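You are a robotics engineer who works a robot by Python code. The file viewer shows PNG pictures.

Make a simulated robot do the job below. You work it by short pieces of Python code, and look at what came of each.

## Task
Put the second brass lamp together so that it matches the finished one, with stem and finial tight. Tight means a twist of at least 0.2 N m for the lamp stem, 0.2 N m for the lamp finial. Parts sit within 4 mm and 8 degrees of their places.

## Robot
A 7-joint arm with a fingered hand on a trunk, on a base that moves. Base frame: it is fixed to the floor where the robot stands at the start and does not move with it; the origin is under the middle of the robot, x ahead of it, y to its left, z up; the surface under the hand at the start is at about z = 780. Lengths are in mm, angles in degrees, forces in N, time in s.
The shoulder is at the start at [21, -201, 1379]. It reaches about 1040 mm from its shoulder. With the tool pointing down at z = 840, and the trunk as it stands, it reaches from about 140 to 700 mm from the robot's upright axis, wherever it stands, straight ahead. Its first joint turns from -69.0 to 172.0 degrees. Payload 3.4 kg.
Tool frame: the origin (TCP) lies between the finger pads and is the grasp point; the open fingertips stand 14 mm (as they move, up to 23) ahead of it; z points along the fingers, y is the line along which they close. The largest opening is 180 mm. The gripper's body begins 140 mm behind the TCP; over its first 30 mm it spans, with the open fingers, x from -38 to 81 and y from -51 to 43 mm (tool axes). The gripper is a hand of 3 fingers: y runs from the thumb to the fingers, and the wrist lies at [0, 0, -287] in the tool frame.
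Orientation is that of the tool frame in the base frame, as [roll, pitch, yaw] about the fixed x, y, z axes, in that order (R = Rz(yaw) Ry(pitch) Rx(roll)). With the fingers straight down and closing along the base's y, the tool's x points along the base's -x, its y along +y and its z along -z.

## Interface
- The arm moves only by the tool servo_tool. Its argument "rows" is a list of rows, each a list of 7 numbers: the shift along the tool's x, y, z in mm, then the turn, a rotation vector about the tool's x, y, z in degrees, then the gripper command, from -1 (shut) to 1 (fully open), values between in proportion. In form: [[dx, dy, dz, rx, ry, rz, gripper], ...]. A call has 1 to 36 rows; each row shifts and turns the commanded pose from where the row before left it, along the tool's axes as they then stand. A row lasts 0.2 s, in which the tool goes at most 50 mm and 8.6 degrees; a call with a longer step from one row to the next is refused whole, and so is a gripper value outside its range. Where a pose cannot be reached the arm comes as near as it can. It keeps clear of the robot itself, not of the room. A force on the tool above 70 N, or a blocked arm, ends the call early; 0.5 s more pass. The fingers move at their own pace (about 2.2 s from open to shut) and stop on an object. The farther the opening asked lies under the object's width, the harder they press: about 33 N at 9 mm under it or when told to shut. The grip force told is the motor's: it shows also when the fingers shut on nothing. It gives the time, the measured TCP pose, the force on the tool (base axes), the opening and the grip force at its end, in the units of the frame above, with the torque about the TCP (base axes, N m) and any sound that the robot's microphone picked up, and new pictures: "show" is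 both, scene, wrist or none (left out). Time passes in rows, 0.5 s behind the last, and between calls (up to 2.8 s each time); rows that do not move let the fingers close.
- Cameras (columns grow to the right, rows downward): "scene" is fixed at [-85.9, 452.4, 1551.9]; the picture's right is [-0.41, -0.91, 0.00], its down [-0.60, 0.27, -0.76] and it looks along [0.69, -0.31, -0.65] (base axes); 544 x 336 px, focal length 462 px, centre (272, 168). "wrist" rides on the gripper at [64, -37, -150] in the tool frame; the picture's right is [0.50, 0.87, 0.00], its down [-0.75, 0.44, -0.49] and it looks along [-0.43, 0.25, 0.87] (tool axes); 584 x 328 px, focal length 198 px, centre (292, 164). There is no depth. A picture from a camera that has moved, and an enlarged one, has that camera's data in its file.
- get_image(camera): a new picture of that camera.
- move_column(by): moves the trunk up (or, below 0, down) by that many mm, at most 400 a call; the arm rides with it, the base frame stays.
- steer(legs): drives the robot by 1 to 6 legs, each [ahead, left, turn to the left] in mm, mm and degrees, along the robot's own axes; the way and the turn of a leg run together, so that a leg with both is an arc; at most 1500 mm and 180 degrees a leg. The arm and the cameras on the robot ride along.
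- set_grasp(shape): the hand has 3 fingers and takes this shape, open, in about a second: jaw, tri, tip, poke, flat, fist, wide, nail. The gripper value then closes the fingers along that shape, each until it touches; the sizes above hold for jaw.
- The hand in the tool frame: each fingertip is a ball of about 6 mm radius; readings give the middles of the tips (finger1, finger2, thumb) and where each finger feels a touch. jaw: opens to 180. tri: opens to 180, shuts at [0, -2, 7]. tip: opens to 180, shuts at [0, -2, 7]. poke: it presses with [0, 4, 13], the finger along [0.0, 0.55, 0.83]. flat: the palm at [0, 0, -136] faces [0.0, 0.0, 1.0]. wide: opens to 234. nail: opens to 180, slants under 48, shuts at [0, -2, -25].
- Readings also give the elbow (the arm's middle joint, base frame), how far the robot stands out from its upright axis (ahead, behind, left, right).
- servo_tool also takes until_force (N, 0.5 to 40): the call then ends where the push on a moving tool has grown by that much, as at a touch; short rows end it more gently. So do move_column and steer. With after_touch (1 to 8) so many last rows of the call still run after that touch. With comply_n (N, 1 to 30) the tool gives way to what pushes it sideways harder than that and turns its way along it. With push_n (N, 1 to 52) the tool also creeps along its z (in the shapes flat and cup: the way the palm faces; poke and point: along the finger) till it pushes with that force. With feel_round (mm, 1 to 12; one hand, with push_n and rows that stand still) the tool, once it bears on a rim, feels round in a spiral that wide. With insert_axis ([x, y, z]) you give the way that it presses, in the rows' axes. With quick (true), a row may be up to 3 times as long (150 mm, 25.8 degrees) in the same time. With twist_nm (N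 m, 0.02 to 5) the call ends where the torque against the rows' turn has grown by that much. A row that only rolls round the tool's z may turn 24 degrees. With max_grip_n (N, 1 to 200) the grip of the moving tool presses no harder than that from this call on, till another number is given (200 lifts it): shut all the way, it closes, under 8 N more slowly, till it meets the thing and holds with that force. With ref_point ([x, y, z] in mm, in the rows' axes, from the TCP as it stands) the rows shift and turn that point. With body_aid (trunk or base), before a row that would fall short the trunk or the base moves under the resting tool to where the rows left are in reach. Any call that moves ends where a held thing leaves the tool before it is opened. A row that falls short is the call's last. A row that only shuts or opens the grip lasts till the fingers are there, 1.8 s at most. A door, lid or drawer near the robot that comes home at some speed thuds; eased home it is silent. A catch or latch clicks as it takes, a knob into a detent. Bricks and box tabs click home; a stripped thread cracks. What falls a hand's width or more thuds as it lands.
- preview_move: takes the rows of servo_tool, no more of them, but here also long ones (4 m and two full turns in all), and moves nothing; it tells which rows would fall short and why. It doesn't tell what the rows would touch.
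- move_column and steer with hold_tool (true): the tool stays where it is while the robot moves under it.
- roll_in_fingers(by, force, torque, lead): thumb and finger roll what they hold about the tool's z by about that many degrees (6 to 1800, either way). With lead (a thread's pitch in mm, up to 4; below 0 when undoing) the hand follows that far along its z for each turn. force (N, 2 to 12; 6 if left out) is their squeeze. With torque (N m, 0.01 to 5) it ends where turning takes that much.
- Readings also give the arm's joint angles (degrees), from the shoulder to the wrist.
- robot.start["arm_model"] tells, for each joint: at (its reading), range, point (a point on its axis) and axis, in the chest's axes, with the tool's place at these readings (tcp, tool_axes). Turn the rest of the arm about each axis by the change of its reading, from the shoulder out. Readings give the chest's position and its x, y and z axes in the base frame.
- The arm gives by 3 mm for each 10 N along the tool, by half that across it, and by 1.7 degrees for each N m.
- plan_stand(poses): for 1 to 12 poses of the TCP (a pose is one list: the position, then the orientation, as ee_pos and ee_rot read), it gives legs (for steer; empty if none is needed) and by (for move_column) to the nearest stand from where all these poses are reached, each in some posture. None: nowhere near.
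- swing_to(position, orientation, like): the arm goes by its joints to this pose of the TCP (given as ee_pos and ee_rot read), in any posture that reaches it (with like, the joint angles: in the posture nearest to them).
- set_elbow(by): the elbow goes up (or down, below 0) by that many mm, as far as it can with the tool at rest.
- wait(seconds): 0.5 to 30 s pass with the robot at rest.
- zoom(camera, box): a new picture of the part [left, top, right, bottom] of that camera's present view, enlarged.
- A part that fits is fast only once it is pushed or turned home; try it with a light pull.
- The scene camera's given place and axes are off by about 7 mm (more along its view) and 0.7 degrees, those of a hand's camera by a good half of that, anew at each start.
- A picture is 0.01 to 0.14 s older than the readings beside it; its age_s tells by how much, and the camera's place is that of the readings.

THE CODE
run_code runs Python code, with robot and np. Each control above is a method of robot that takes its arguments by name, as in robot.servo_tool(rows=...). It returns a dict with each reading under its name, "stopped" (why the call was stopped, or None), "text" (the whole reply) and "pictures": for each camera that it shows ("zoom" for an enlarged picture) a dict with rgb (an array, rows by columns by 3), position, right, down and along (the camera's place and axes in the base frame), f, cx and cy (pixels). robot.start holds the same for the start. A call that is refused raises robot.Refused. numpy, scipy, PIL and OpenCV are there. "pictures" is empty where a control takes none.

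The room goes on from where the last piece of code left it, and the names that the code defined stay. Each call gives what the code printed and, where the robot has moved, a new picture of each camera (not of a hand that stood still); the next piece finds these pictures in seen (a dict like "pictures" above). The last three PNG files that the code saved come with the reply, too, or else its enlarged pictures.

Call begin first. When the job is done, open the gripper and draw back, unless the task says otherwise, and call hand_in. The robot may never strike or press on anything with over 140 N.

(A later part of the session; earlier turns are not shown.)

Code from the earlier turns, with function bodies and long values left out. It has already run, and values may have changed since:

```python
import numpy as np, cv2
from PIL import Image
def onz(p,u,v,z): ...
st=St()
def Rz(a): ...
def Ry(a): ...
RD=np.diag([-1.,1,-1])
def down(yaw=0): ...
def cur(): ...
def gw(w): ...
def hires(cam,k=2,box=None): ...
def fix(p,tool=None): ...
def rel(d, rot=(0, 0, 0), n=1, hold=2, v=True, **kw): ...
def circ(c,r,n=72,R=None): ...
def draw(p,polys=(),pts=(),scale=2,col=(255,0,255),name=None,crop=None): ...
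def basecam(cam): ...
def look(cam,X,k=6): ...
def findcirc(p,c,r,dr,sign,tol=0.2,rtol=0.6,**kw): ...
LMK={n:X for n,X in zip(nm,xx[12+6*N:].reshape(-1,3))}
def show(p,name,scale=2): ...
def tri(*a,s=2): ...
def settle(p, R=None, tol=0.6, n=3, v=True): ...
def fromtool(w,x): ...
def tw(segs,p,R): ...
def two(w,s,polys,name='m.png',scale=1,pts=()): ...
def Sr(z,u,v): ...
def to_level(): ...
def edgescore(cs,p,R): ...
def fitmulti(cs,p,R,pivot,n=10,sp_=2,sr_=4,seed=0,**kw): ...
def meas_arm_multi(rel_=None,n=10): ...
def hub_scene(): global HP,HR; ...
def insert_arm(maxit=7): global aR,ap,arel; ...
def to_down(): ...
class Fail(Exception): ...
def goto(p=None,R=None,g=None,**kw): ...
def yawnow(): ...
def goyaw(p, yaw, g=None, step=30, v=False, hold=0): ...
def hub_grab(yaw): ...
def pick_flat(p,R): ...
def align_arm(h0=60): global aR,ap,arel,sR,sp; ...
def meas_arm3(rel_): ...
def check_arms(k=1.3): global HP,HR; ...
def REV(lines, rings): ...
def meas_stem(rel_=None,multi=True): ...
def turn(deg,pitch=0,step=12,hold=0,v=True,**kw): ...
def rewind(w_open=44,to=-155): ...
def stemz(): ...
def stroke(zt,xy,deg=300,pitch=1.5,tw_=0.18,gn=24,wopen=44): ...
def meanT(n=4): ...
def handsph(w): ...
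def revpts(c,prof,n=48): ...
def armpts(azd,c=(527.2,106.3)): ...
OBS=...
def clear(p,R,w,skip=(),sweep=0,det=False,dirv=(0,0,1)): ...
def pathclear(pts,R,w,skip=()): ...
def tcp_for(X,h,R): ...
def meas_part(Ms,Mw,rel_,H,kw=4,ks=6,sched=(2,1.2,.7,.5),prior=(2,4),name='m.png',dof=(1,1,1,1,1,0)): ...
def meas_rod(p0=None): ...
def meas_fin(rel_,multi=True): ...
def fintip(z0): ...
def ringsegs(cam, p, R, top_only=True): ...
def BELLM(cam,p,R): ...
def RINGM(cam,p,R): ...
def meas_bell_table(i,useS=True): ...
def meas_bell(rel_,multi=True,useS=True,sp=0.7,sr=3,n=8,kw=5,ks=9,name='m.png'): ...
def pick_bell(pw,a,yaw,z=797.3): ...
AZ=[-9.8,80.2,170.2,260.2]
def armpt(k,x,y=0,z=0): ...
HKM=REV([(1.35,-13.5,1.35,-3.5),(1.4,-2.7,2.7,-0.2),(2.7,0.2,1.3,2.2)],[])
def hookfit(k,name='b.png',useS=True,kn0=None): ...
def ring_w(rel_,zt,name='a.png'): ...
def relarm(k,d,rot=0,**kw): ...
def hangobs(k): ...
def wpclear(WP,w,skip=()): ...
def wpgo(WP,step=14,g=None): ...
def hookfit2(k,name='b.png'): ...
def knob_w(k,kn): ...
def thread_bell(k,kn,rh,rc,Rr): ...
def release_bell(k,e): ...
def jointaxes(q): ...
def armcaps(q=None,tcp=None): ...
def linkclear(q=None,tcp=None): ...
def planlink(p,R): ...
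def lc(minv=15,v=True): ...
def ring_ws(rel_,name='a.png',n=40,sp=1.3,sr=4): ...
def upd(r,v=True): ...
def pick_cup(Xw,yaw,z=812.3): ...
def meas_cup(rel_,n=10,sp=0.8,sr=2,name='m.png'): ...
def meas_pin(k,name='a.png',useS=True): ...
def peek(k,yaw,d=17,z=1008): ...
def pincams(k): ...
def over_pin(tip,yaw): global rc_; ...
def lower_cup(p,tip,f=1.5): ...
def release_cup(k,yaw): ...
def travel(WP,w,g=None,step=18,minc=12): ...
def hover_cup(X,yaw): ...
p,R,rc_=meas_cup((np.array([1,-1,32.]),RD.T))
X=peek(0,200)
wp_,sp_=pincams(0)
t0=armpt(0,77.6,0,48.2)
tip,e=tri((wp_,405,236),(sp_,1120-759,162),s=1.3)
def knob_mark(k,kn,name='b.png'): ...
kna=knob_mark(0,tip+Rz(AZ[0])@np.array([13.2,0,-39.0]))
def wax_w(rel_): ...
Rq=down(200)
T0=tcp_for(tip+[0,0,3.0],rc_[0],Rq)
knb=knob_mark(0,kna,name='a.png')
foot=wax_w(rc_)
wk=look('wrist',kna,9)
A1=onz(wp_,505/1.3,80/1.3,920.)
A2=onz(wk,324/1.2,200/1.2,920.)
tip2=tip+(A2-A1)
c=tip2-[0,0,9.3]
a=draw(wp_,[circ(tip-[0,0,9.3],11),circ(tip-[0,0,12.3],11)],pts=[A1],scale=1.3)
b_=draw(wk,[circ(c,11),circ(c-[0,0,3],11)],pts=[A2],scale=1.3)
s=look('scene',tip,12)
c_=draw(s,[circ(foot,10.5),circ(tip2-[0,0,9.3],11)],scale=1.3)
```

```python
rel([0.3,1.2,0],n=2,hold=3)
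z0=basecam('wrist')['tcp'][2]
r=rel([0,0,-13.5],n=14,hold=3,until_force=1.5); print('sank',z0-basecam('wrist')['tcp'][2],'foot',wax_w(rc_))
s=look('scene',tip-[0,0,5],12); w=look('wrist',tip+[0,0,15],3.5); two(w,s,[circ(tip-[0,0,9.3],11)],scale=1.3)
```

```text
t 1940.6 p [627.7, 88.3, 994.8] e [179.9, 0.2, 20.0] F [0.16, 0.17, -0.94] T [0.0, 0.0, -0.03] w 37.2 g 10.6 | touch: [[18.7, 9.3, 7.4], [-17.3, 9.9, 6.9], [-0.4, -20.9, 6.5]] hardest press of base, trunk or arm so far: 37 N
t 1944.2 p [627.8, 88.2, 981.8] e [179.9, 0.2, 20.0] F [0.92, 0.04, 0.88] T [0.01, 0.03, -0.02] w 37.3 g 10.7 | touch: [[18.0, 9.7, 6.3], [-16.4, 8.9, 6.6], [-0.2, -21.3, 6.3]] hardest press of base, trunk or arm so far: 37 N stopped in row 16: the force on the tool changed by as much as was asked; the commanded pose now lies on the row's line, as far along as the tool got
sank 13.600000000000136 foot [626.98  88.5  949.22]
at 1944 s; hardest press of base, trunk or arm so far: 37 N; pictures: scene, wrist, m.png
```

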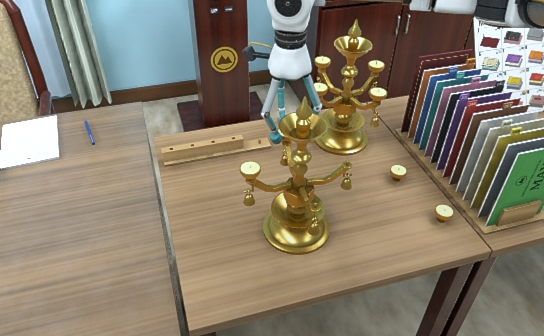

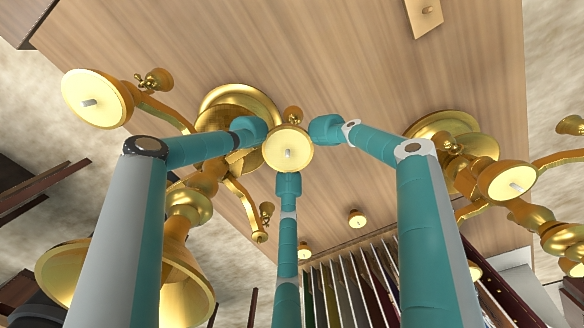

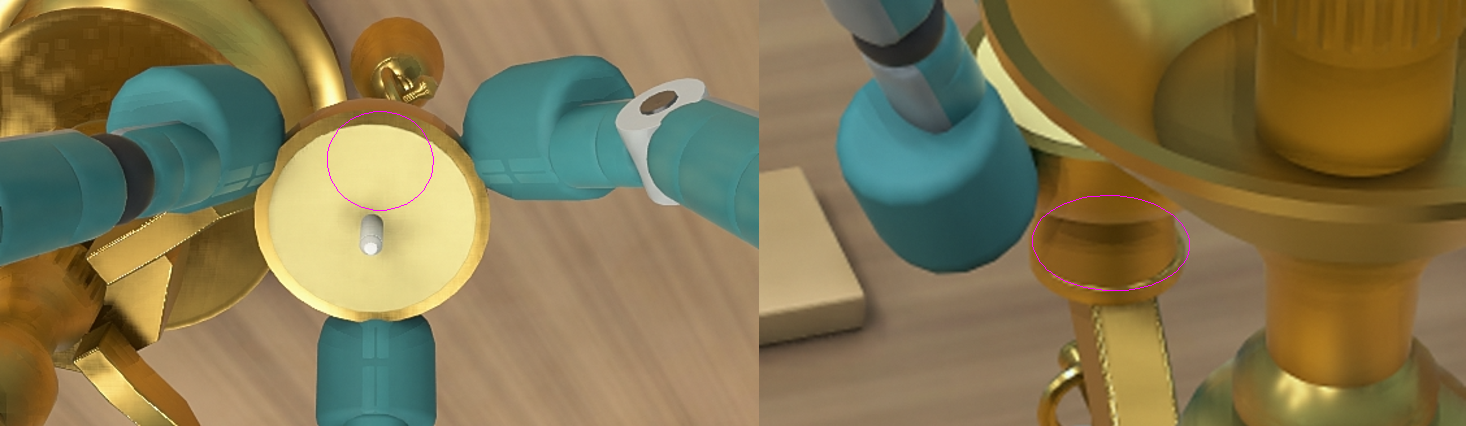

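```python
release_cup(0,200)
X=LMK['cupC']; print([(y,clear(X+[0,0,2],down(y),52,skip=('cupC',),sweep=230)) for y in range(180,330,10)], planlink(X+[0,0,2],down(295)))
travel([(cur()[0],200),([655,30,1045],200),([590,-80,1045],230),([560,-150,1030],290),([X[0],X[1],930],295)],54,g=gw(52))
Xw=hover_cup(X,295)
```

```text
t 1947.4 p [627.3, 87.1, 980.8] e [179.9, 0.2, 20.0] F [-0.02, 0.07, -0.12] T [-0.03, 0.0, 0.01] w 53.1 g 0.1 | hardest press of base, trunk or arm so far: 37 N
scores [0.675, 0.674, 0.673, 0.671, 0.669] p [626.77  88.18 950.52] [-1.12  0.49  0.43]
  foot [626.77  88.18 950.52] axis [0.48 1.12] in hand [ 0.2  -0.76 89.85] [ 1.03 -1.19]
[(180, -0.6), (190, 12.1), (200, 22.6), (210, 15.3), (220, 12.3), (230, 14.4), (240, 20.9), (250, 30.4), (260, 35.3), (270, 40.8), (280, 40.7), (290, 41.0), (300, 40.8), (310, 32.4), (320, 22.6)] (array([  40.,   85.,  -83.,   80.,  -90.,   47., -172.]), np.float64(11.3), {'wrist-files': 66.7})
{}
t 1958.6 p [570.8, -187.0, 958.5] e [-179.9, 0.1, 113.2] F [-0.1, -0.8, 0.2] T [0.0, 0.03, -0.02] w 52.0 g 0.0 | out of reach, approached as far as the arm can: row 6 (row 6: joint 7 at its end (1 is at the shoulder); short by 17.0 mm and 1.0 degrees) hardest press of base, trunk or arm so far: 37 N
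Traceback (most recent call last):
  File "code226", line 3, in <module>
    travel([(cur()[0],200),([655,30,1045],200),([590,-80,1045],230),([560,-150,1030],290),([X[0],X[1],930],295)],54,g=gw(52))
    ~~~~~~^^^^^^^^^^^^^^^^^^^^^^^^^^^^^^^^^^^^^^^^^^^^^^^^^^^^^^^^^^^^^^^^^^^^^^^^^^^^^^^^^^^^^^^^^^^^^^^^^^^^^^^^^^^^^^^^^^^
  File "code220", line 9, in travel
    for a_,b_ in zip(WP[:-1],WP[1:]): wpgo([a_,b_],step=step,g=g); lc(v=False)
                                      ~~~~^^^^^^^^^^^^^^^^^^^^^^^
  File "code184", line 13, in wpgo
    for i in range(1,n+1): goto(A+(B-A)*i/n,down(ya+(yb-ya)*i/n),g,step=step,v=False)
                           ~~~~^^^^^^^^^^^^^^^^^^^^^^^^^^^^^^^^^^^^^^^^^^^^^^^^^^^^^^
  File "code88", line 7, in goto
    if 'out of reach' in r['text'] or (r['stopped'] and 'until_force' not in kw): brief(r); raise Fail('move fell short')
                                                                                            ^^^^^^^^^^^^^^^^^^^^^^^^^^^^^
Fail: move fell short
at 1959 s; hardest press of base, trunk or arm so far: 37 N; pictures: scene, wrist, b.png
```

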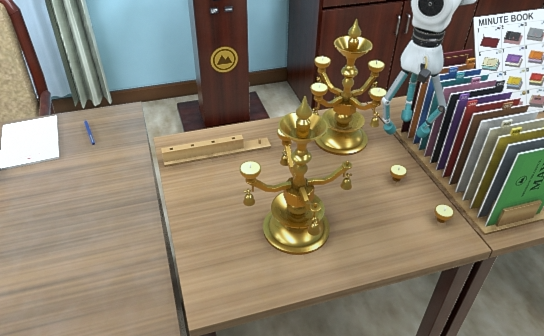

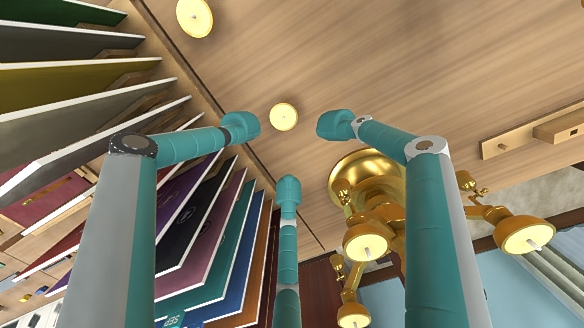

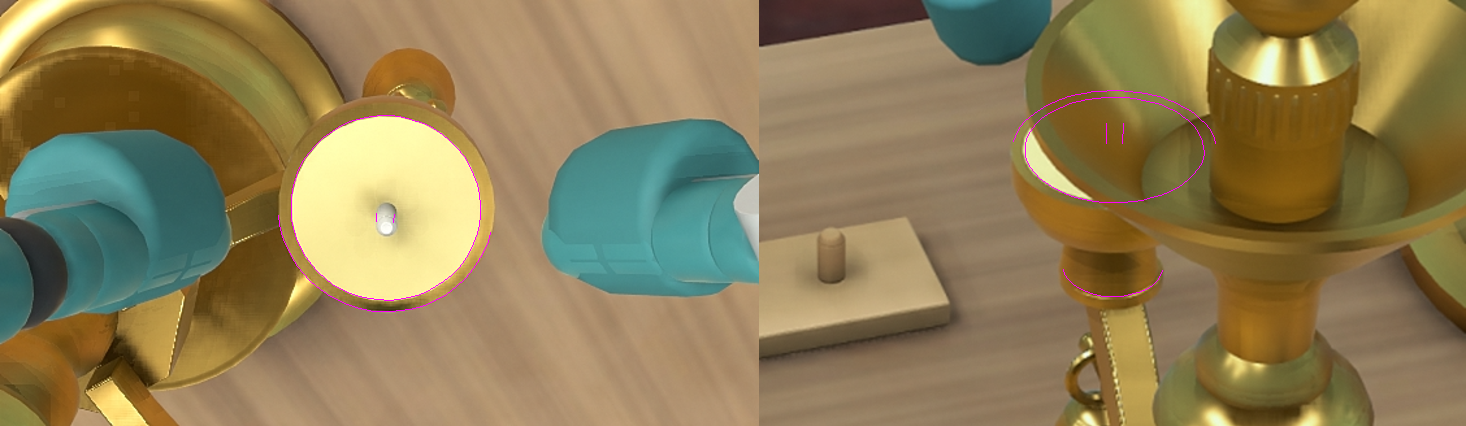

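```python
p0=cur()[0]
travel([(p0,yawnow()),(p0+[0,0,1],260),([X[0],X[1],930],260)],54)
Xw=hover_cup(X,260); print(st.last['joint angles'])
pick_cup(Xw,260); del OBS['cupC']
k=2; X=peek(2,260)
travel([(cur()[0],260),([570,-190,930],260),([520,-140,1040],260),([420,-40,1040],260),([395,60,1040],260),([X[0]-8,X[1],1030],260),(X,260)],42,step=15)
rel([0,0,0],hold=3)
p,R,rc_=meas_cup((np.array([0,-0.5,32.]),RD.T))
wp_,sp_=pincams(2); two(wp_,sp_,[],pts=[armpt(2,77.6,0,48.2)],name='a.png',scale=1.3)
```

```text
{}
   links {}
(array([ 577.25, -203.29,  810.96]), np.float64(18.226361127106948))
[48.4, 89.0, -86.6, 82.2, -85.2, 51.9, -143.0]
tcp [ 576.65 -203.14  812.01] err [ 0.6  -0.15  0.29]
   links {'fore-files': 62.0, 'wrist-files': 56.8}
t 1971.9 p [576.9, -202.6, 812.2] e [-179.8, -0.1, 80.0] F [-0.08, 0.07, 0.03] T [0.01, 0.05, -0.01] w 39.8 g 11.2 | touch: [[16.2, 10.4, 6.8], [-17.5, 10.9, 6.8], [-0.4, -20.2, 6.2]] hardest press of base, trunk or arm so far: 37 N
[[20.2, 10.8, 7.3], [-22.1, 12.7, 7.4], [0.2, -24.4, 6.2]]
t 1973.8 p [578.3, -203.4, 834.7] e [-179.8, -0.1, 80.0] F [-0.26, 0.02, -0.38] T [0.0, 0.01, 0.0] w 39.8 g 10.9 | touch: [[17.2, 9.5, 6.6], [-17.6, 11.1, 7.3], [0.1, -19.6, 6.1]] hardest press of base, trunk or arm so far: 37 N
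{'top': (16.6, 0, 0)}
{'top': (16.6, 0, [434.0, 107.0, 1008.0])}
t 1986.0 p [432.9, 106.4, 1008.0] e [-179.8, -0.1, 80.1] F [0.11, -0.04, -0.4] T [-0.02, 0.0, 0.0] w 38.6 g 11.2 | touch: [[16.9, 10.5, 5.7], [-18.1, 10.7, 6.3], [-0.1, -20.8, 6.9]] hardest press of base, trunk or arm so far: 37 N
scores [0.83, 0.818, 0.785, 0.784, 0.776] p [432.34 106.23 977.44] [   0.19    0.44 -101.41]
  foot [432.34 106.23 977.44] axis [-0.27 -0.4 ] in hand [-0.14 -0.36 30.72] [-0.34 -0.4 ]
at 1986 s; hardest press of base, trunk or arm so far: 37 N; pictures: scene, wrist, m.png, a.png
```

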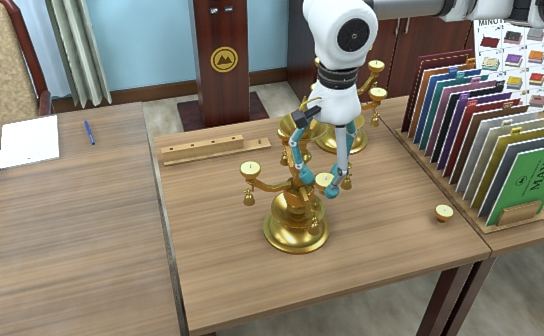

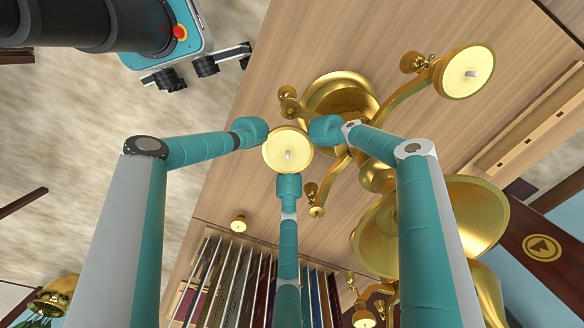

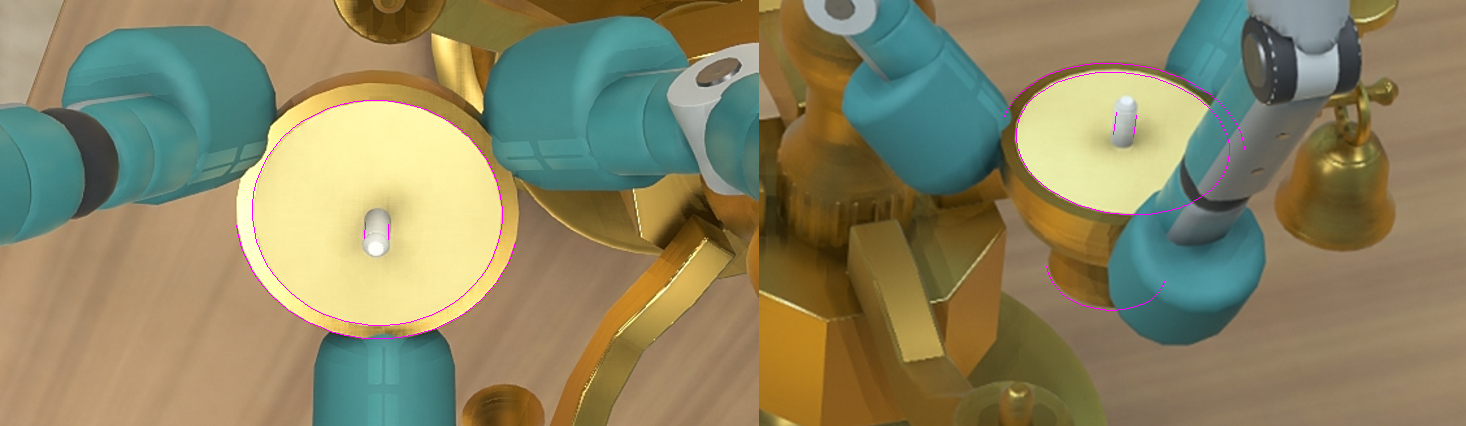

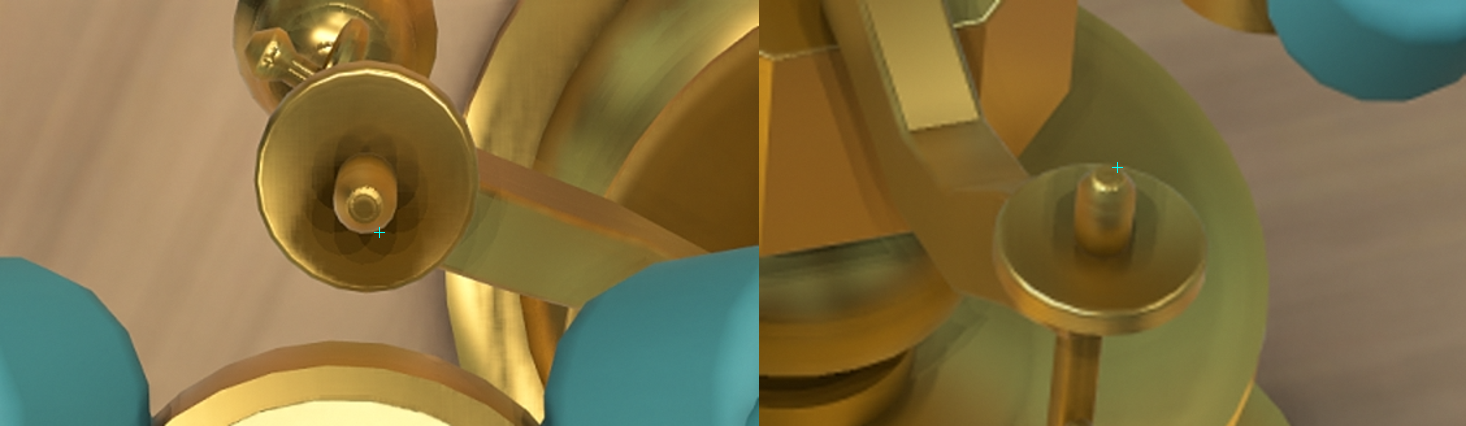

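```python
tip,e=tri((wp_,363,207),(sp_,1107-759,178),s=1.3); print(tip,e, onz(wp_,363/1.3,207/1.3,958.7), onz(sp_,(1107-759)/1.3,178/1.3,958.7))
tip=onz(wp_,363/1.3,207/1.3,958.7); A1=onz(wp_,271/1.3,54/1.3,919.7)
Rq=down(260); T0=tcp_for(tip+[0,0,3.0],rc_[0],Rq); goto(T0+[0,0,5],Rq,step=5,hold=1,v=False); settle(T0,Rq,tol=0.6,v=False)
p,R,rc2=meas_cup(rc_,n=6); foot=wax_w(rc_); print('foot',foot,'err',tip-foot)
wk=look('wrist',A1,9); s=look('scene',tip,12); two(wk,s,[circ(foot,10.5),circ(tip-[0,0,9.3],11)],pts=[A1],name='a.png',scale=1.3)
```

```text
[426.31 125.68 961.13] [0.23 0.23] [426.43 124.86 958.7 ] [428.44 124.59 958.7 ]
scores [0.762, 0.755, 0.741, 0.74, 0.738] p [425.94 123.47 961.05] [   0.11    0.07 -101.82]
  foot [425.94 123.47 961.05] axis [-0.12 -0.04] in hand [-1.   -0.13 31.77] [-0.06 -0.11]
foot [426.06 124.04 962.11] err [ 0.37  0.82 -3.41]
at 1990 s; hardest press of base, trunk or arm so far: 37 N; pictures: scene, wrist, m.png, a.png
```

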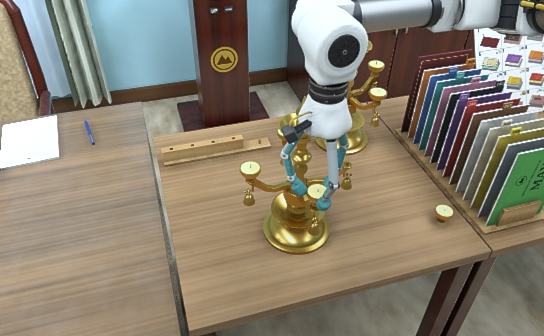

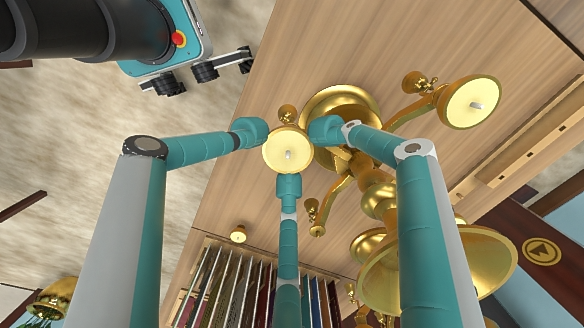

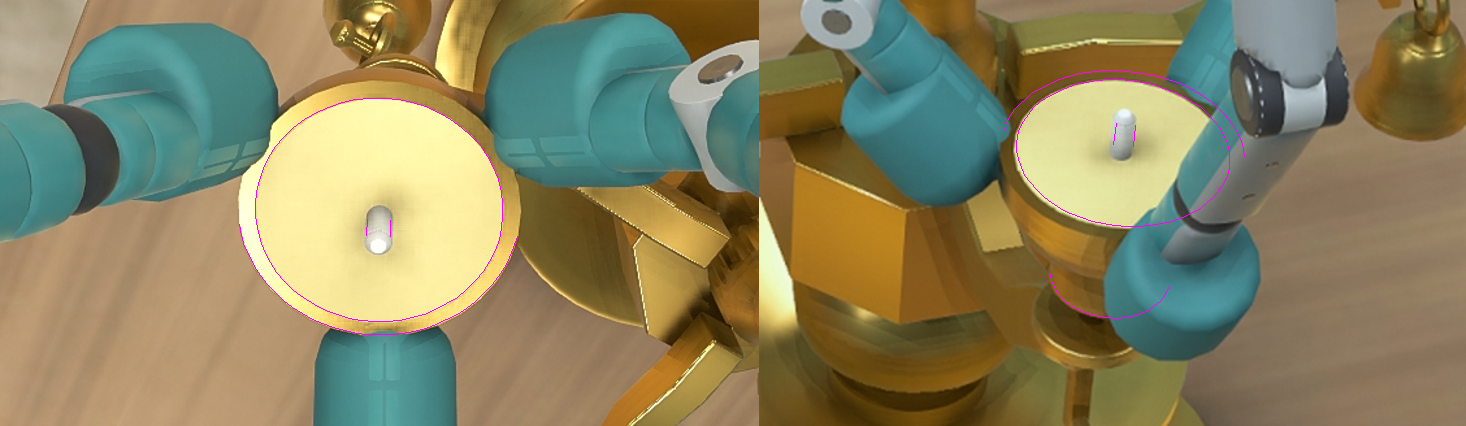

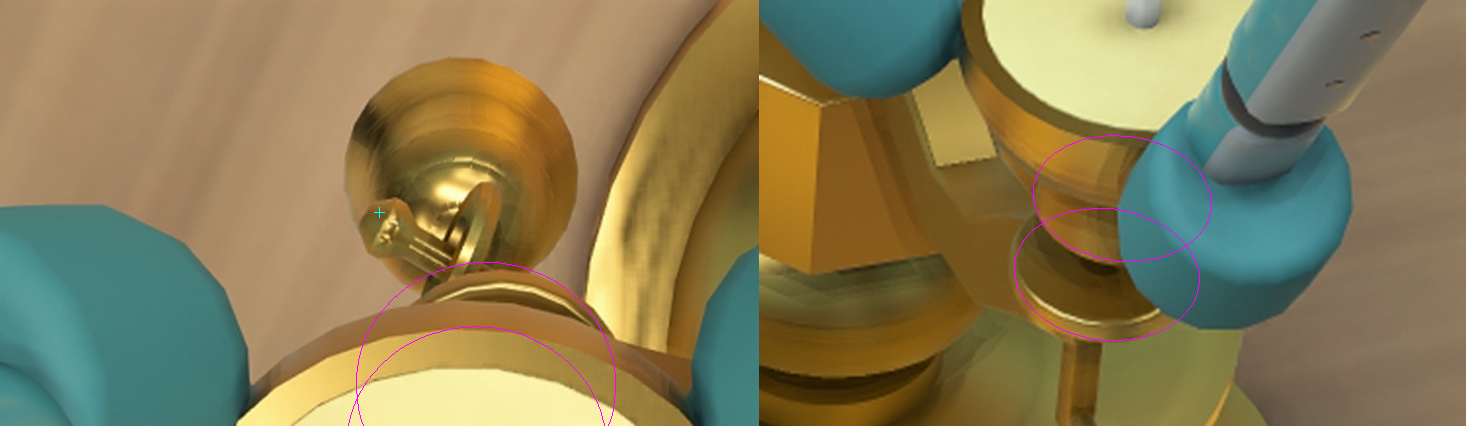

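```python
A2=onz(wk,389/1.3,227/1.3,919.7); tip2=tip+(A2-A1); print(tip2,tip2-foot)
rel([1.9,0.2,0],n=2,hold=3)
foot=wax_w(rc_); print(foot)
wk=look('wrist',A2,9); s=look('scene',tip2,12); two(wk,s,[circ(foot,10.5),circ(tip2-[0,0,9.3],11)],pts=[A2],name='a.png',scale=1.3)
z0=basecam('wrist')['tcp'][2]
r=rel([0,0,-13.3],n=14,hold=3,until_force=1.5); print('sank',z0-basecam('wrist')['tcp'][2],'foot',wax_w(rc_))
s=look('scene',tip2-[0,0,5],12); w=look('wrist',tip2+[0,0,15],3.5); two(w,s,[circ(tip2-[0,0,9.3],11)],scale=1.3)
```

```text
[427.7  123.92 958.7 ] [ 1.63 -0.12 -3.41]
t 1990.6 p [428.9, 124.6, 992.9] e [-180.0, 0.0, 80.0] F [0.09, 0.03, -0.61] T [0.0, -0.01, 0.0] w 39.3 g 10.7 | touch: [[16.7, 10.1, 6.6], [-18.0, 10.2, 7.3], [-0.2, -20.0, 6.8]] hardest press of base, trunk or arm so far: 37 N
[428.35 124.59 961.96]
t 1994.2 p [428.5, 124.3, 981.2] e [-180.0, 0.0, 80.0] F [0.1, -0.2, 1.9] T [0.02, -0.01, 0.01] w 39.3 g 11.0 | touch: [[16.8, 10.0, 6.0], [-17.5, 11.0, 7.1], [0.1, -19.9, 6.1]] hardest press of base, trunk or arm so far: 37 N stopped in row 15: the force on the tool changed by as much as was asked; the commanded pose now lies on the row's line, as far along as the tool got
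sank 11.499999999999773 foot [427.77 124.18 950.46]
at 1994 s; hardest press of base, trunk or arm so far: 37 N; pictures: scene, wrist, a.png, m.png
```

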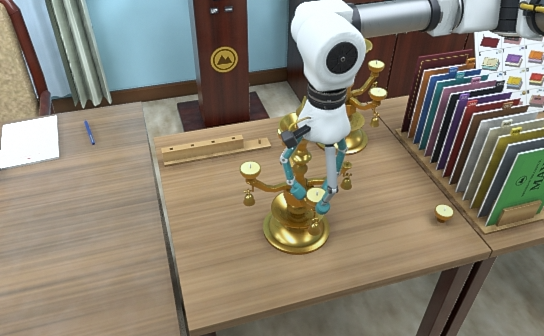

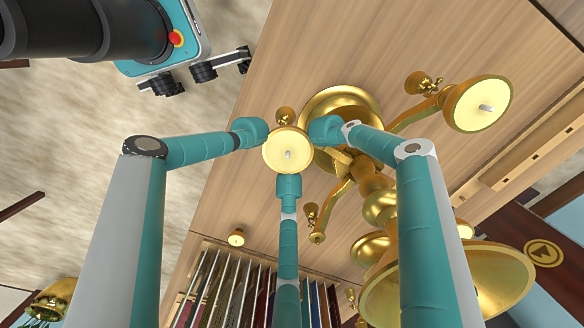

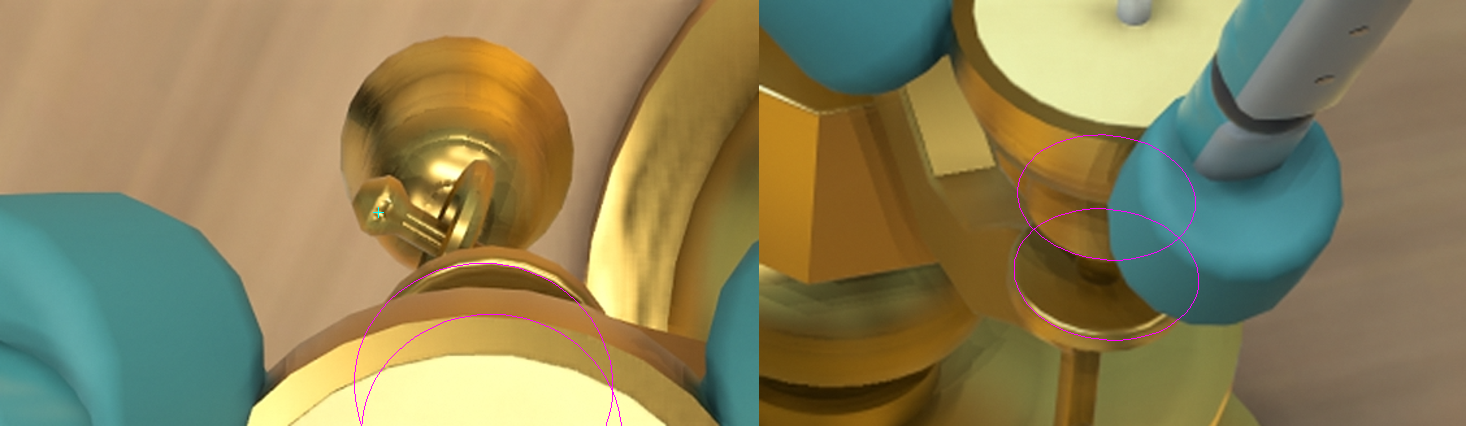

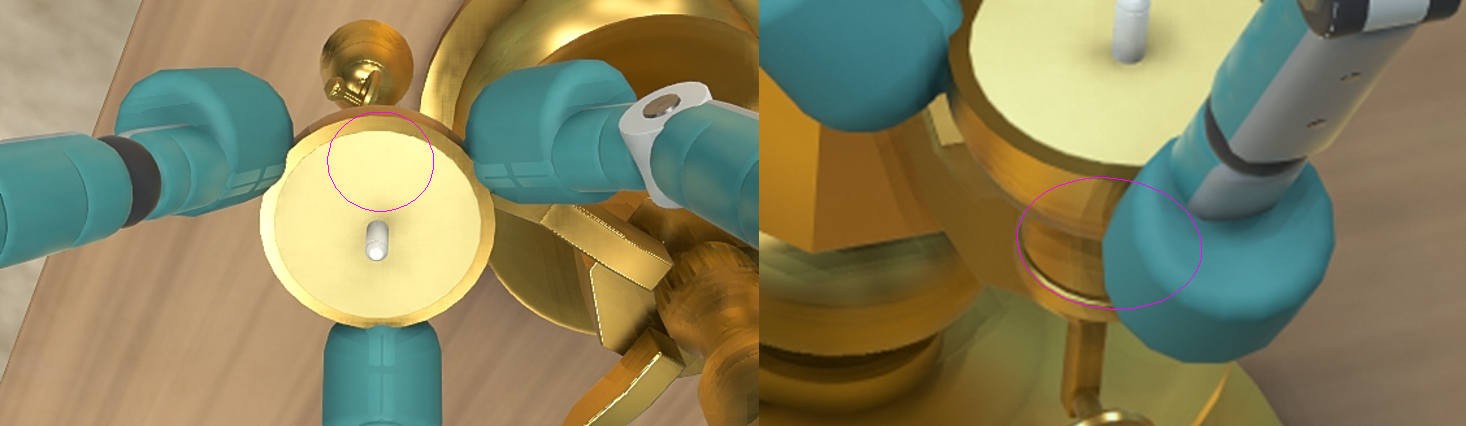

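```python
release_cup(2,260)
X=LMK['cupD']; print([(y,clear(X+[0,0,2],down(y),52,skip=('cupD',),sweep=230)) for y in range(150,200,10)], planlink(X+[0,0,2],down(175)))
travel([(cur()[0],260),([395,60,1045],260),([400,-60,1040],220),([415,-170,1000],175),([X[0],X[1],930],175)],54,g=gw(52))
Xw=hover_cup(X,175); print(st.last['joint angles'])
```

```text
t 1997.6 p [428.7, 124.3, 980.9] e [-180.0, 0.0, 80.0] F [0.04, -0.06, 0.14] T [-0.03, 0.04, -0.02] w 52.4 g 0.0 | hardest press of base, trunk or arm so far: 37 N
scores [0.867, 0.867, 0.866, 0.866, 0.866] p [428.96 122.85 949.63] [-1.07 -0.81  0.01]
  foot [428.96 122.85 949.63] axis [-0.81  1.07] in hand [-0.22 -0.14 90.7 ] [ 0.91 -0.98]
[(150, 12.2), (160, 19.9), (170, 27.1), (180, 25.6), (190, 16.8)] (array([  8.,  98., -67., 104., -97.,  30., -38.]), np.float64(0.0), {'fore-files': 56.4, 'wrist-files': 53.5})
{}
   links {}
(array([ 416.82, -214.52,  810.95]), np.float64(18.34490250859149))
[44.4, 102.1, -94.9, 108.5, -99.3, 40.3, -38.9]
at 2011 s; hardest press of base, trunk or arm so far: 37 N; pictures: scene, wrist, b.png, a.png
```

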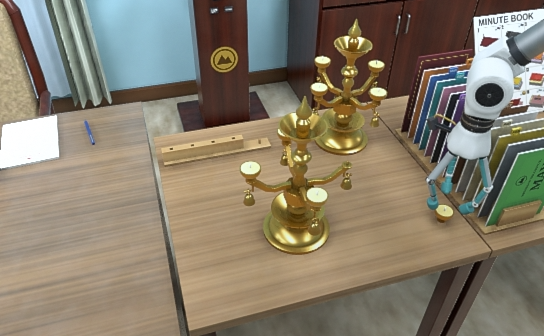

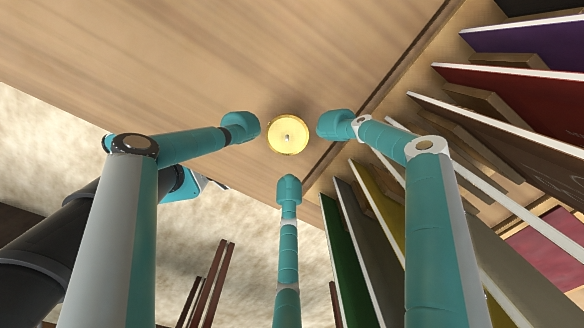

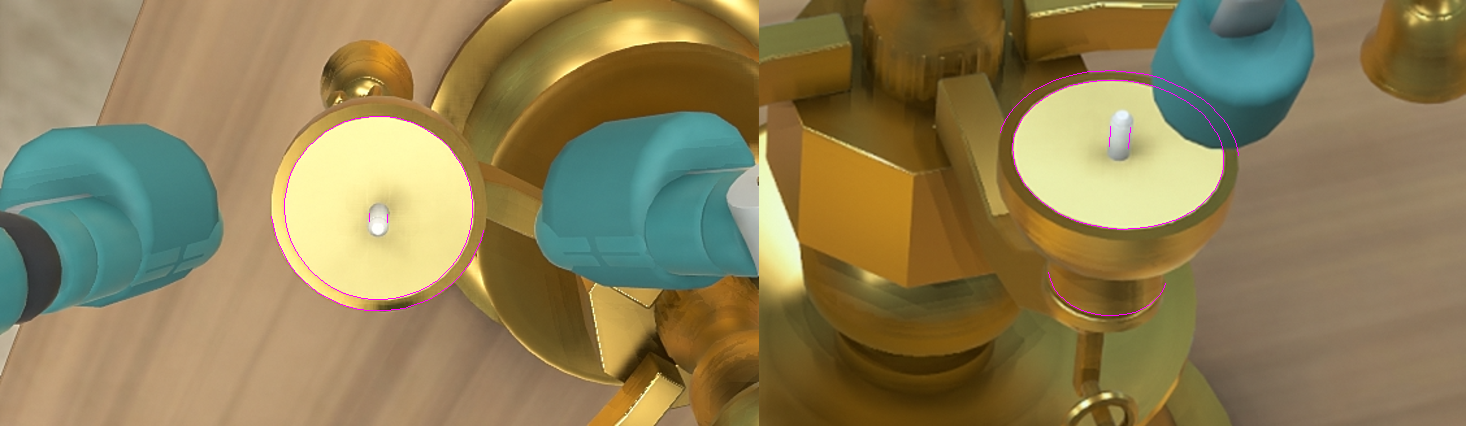

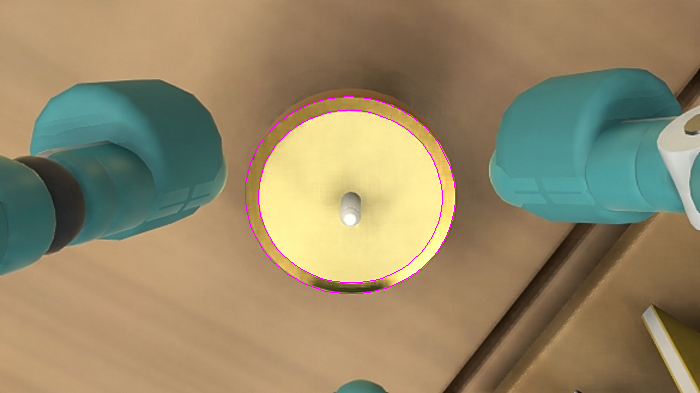

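```python
_,sp3=pincams(3)
pick_cup(Xw,175); del OBS['cupD']
travel([(cur()[0],175),([420,-200,900],175),([450,-130,960],168)],42,step=15); rel([0,0,0],hold=3,v=False)
p,R,rc_=meas_cup((np.array([0,-0.5,32.]),RD.T))
k=3; X=peek(3,110)
travel([(cur()[0],168),([470,-100,1030],110),([X[0]-4,X[1]-20,1025],110),(X,110)],42,step=12); rel([0,0,0],hold=3); lc()
wp_,sp_=pincams(3); two(wp_,sp3,[],pts=[armpt(3,77.6,0,48.2)],name='a.png',scale=1.3)
```

```text
tcp [ 416.44 -215.    812.51] err [ 0.39  0.47 -0.21]
   links {'fore-files': 57.2, 'wrist-files': 54.7}
t 2017.9 p [416.3, -215.8, 812.3] e [180.0, -0.2, -4.8] F [-0.12, 0.15, 0.09] T [0.01, 0.02, 0.02] w 37.1 g 10.6 | touch: [[19.6, 10.9, 7.3], [-17.2, 11.3, 7.0], [2.0, -20.5, 6.2]] hardest press of base, trunk or arm so far: 37 N
[[22.7, 14.2, 7.3], [-20.0, 12.2, 7.3], [0.7, -23.6, 6.8]]
t 2019.8 p [417.1, -214.4, 834.0] e [180.0, -0.2, -4.8] F [0.0, -0.41, -0.66] T [0.0, 0.0, 0.02] w 37.1 g 11.0 | touch: [[20.2, 10.9, 6.7], [-15.5, 11.2, 7.0], [1.1, -19.7, 7.3]] hardest press of base, trunk or arm so far: 37 N
{}
scores [0.888, 0.886, 0.885, 0.884, 0.883] p [ 451.14 -130.32  927.36] [ -1.     0.11 168.29]
  foot [ 451.14 -130.32  927.36] axis [-0.31 -0.95] in hand [ 1.42 -0.06 31.59] [0.19 1.1 ]
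{'top': (18.2, 2, 0)}
{'top': (18.2, 2, [497.0, 19.0, 1008.0])}
t 2032.0 p [496.6, 19.1, 1009.6] e [-179.6, 0.3, -70.1] F [-0.09, -0.27, -0.54] T [0.0, 0.02, 0.02] w 38.0 g 11.3 | touch: [[19.1, 10.9, 6.7], [-16.2, 10.6, 7.2], [1.1, -21.1, 6.9]] hardest press of base, trunk or arm so far: 37 N
   links {}
at 2032 s; hardest press of base, trunk or arm so far: 37 N; pictures: scene, wrist, m.png, a.png
```

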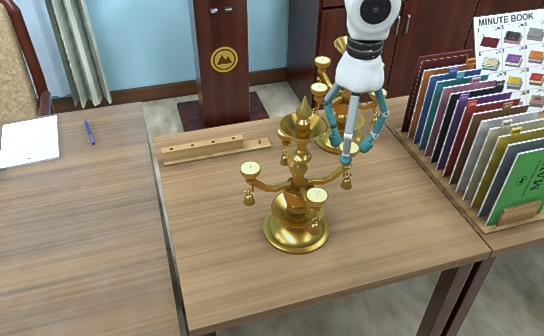

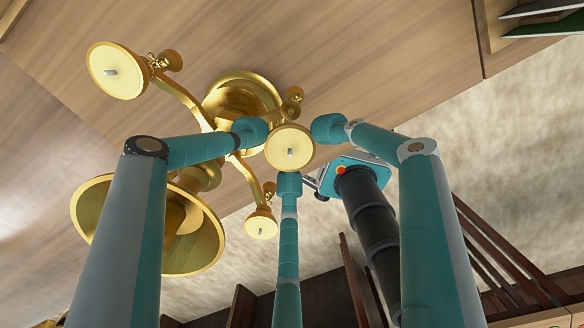

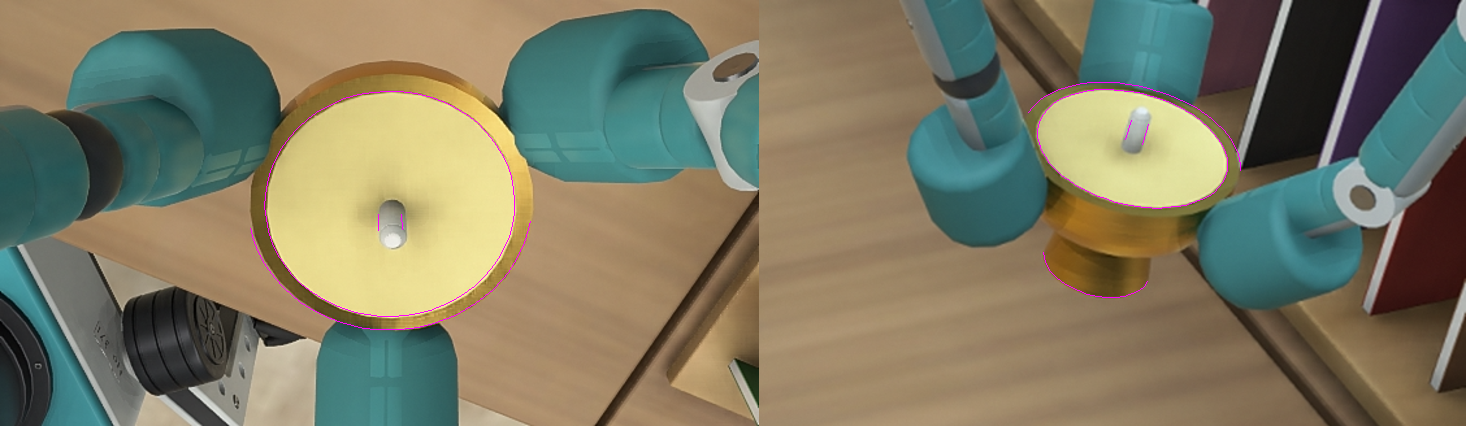

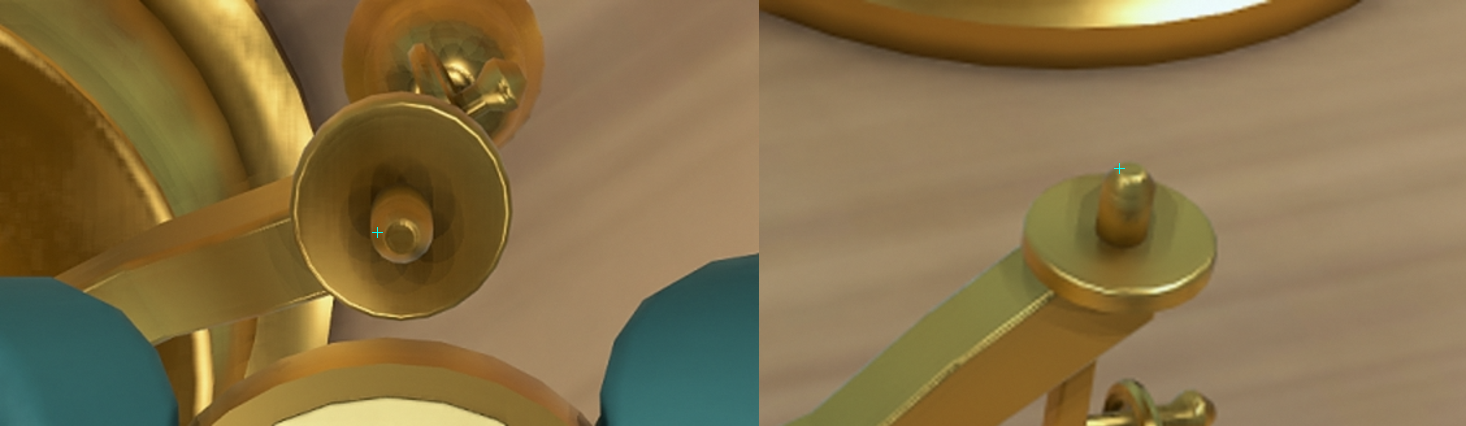

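```python
tip,e=tri((wp_,402,238),(sp3,1131-759,171),s=1.3); print(tip,e)
tip=onz(wp_,402/1.3,238/1.3,tip[2]); A1=onz(wp_,502/1.3,83/1.3,tip[2]-39)
Rq=down(110); T0=tcp_for(tip+[0,0,3.0],rc_[0],Rq); goto(T0+[0,0,5],Rq,step=5,hold=1,v=False); settle(T0,Rq,tol=0.6,v=False)
foot=wax_w(rc_); print('foot',foot,'err',tip-foot)
wk=look('wrist',A1,9); s=look('scene',tip,12); two(wk,s,[circ(foot,10.5),circ(tip-[0,0,9.3],11)],pts=[A1],name='a.png',scale=1.3)
```

```text
[508.8    6.66 959.84] [0.47 0.47]
foot [508.29   5.57 962.08] err [ 0.22  0.72 -2.24]
at 2036 s; hardest press of base, trunk or arm so far: 37 N; pictures: scene, wrist, a.png
```

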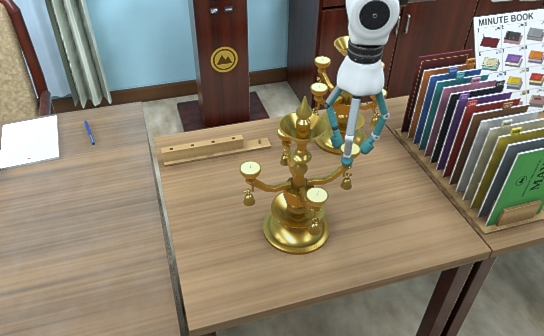

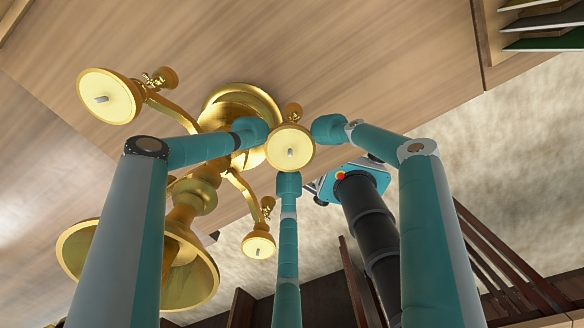

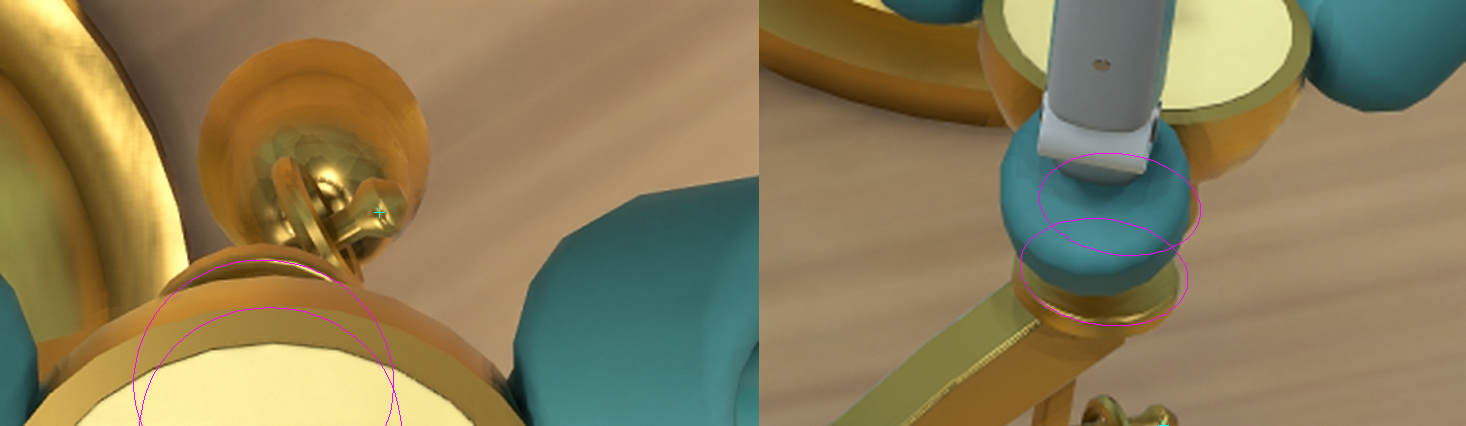

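```python
rel([0.6,0.3,0],n=2,hold=3)
z0=basecam('wrist')['tcp'][2]
r=rel([0,0,-12.8],n=13,hold=3,until_force=1.5); print('sank',z0-basecam('wrist')['tcp'][2],'foot',wax_w(rc_))
s=look('scene',tip-[0,0,0],9); w=look('wrist',tip+[0,0,15],3.5); two(w,s,[circ(tip-[0,0,9.3],11),circ(tip+[0,0,21.2],18.4)],scale=1.3)
```

```text
t 2036.8 p [508.3, 8.3, 993.5] e [-179.8, 0.1, -70.1] F [0.18, -0.08, -0.47] T [0.0, -0.01, -0.01] w 37.9 g 10.8 | touch: [[20.2, 11.8, 7.0], [-16.0, 10.8, 6.4], [1.3, -20.3, 7.3]] hardest press of base, trunk or arm so far: 37 N
t 2040.4 p [509.3, 7.5, 981.2] e [-179.8, 0.1, -70.1] F [-0.29, 0.04, 0.45] T [0.05, 0.02, 0.02] w 37.9 g 10.9 | touch: [[19.4, 10.9, 6.2], [-15.3, 10.8, 7.1], [0.5, -19.5, 7.1]] hardest press of base, trunk or arm so far: 37 N stopped in row 15: the force on the tool changed by as much as was asked; the commanded pose now lies on the row's line, as far along as the tool got
sank 12.450000000000045 foot [509.53   5.94 949.48]
at 2040 s; hardest press of base, trunk or arm so far: 37 N; pictures: scene, wrist, m.png
```

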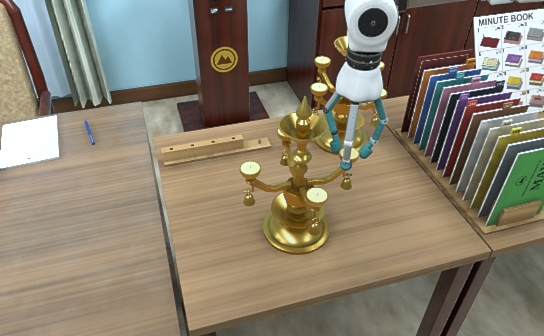

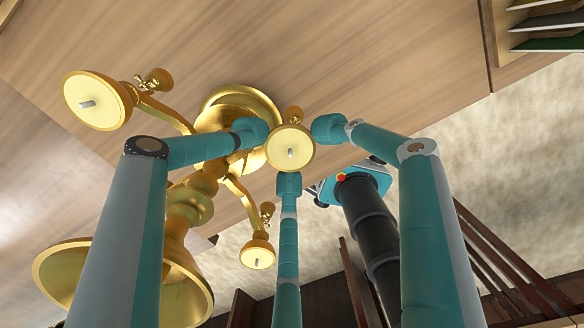

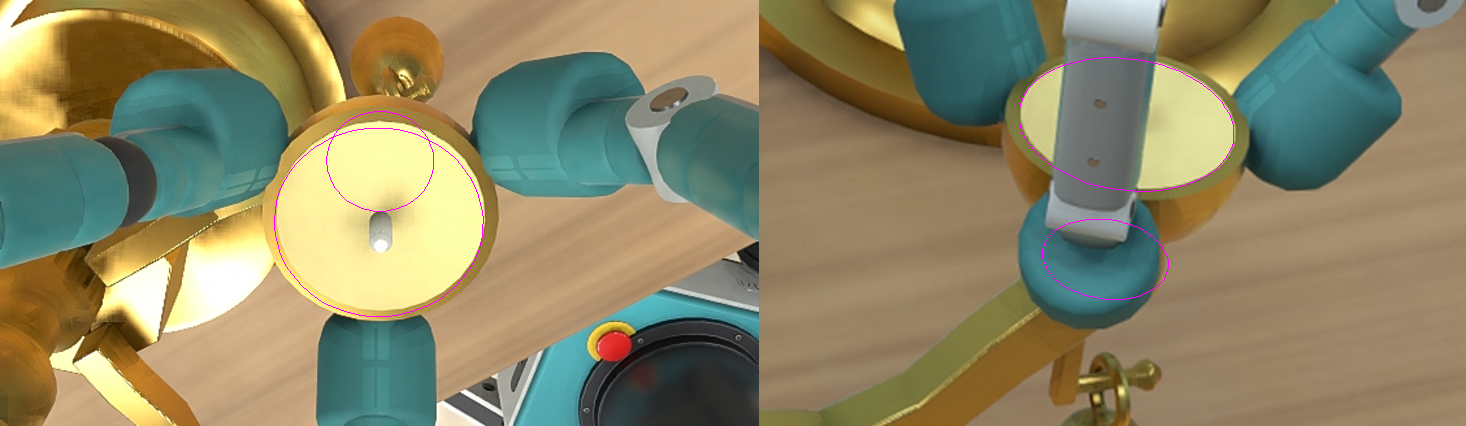

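```python
release_cup(3,110)
travel([(cur()[0],110),([490,-50,1060],110),([440,-150,1150],150)],54)
rel([0,0,0],hold=3)
s=fix(hires('scene',4,[215,10,2,3])); show(s,'a.png',1.3)
```

```text
t 2043.2 p [509.5, 7.6, 980.7] e [-179.8, 0.1, -70.1] F [-0.02, -0.16, 0.48] T [0.01, 0.01, 0.02] w 54.2 g 0.1 | hardest press of base, trunk or arm so far: 37 N
scores [0.874, 0.872, 0.87, 0.87, 0.869] p [509.35   6.17 950.35] [ 0.48  0.13 -1.23]
  foot [509.35   6.17 950.35] axis [ 0.12 -0.49] in hand [ 1.02  0.48 89.6 ] [0.8  0.16]
{}
t 2050.5 p [438.9, -151.6, 1149.3] e [180.0, 0.2, -29.7] F [-0.27, 0.06, 0.4] T [-0.01, 0.0, -0.05] w 54.3 g 0.1 | hardest press of base, trunk or arm so far: 37 N
at 2051 s; hardest press of base, trunk or arm so far: 37 N; pictures: scene, wrist, b.png, a.png
```

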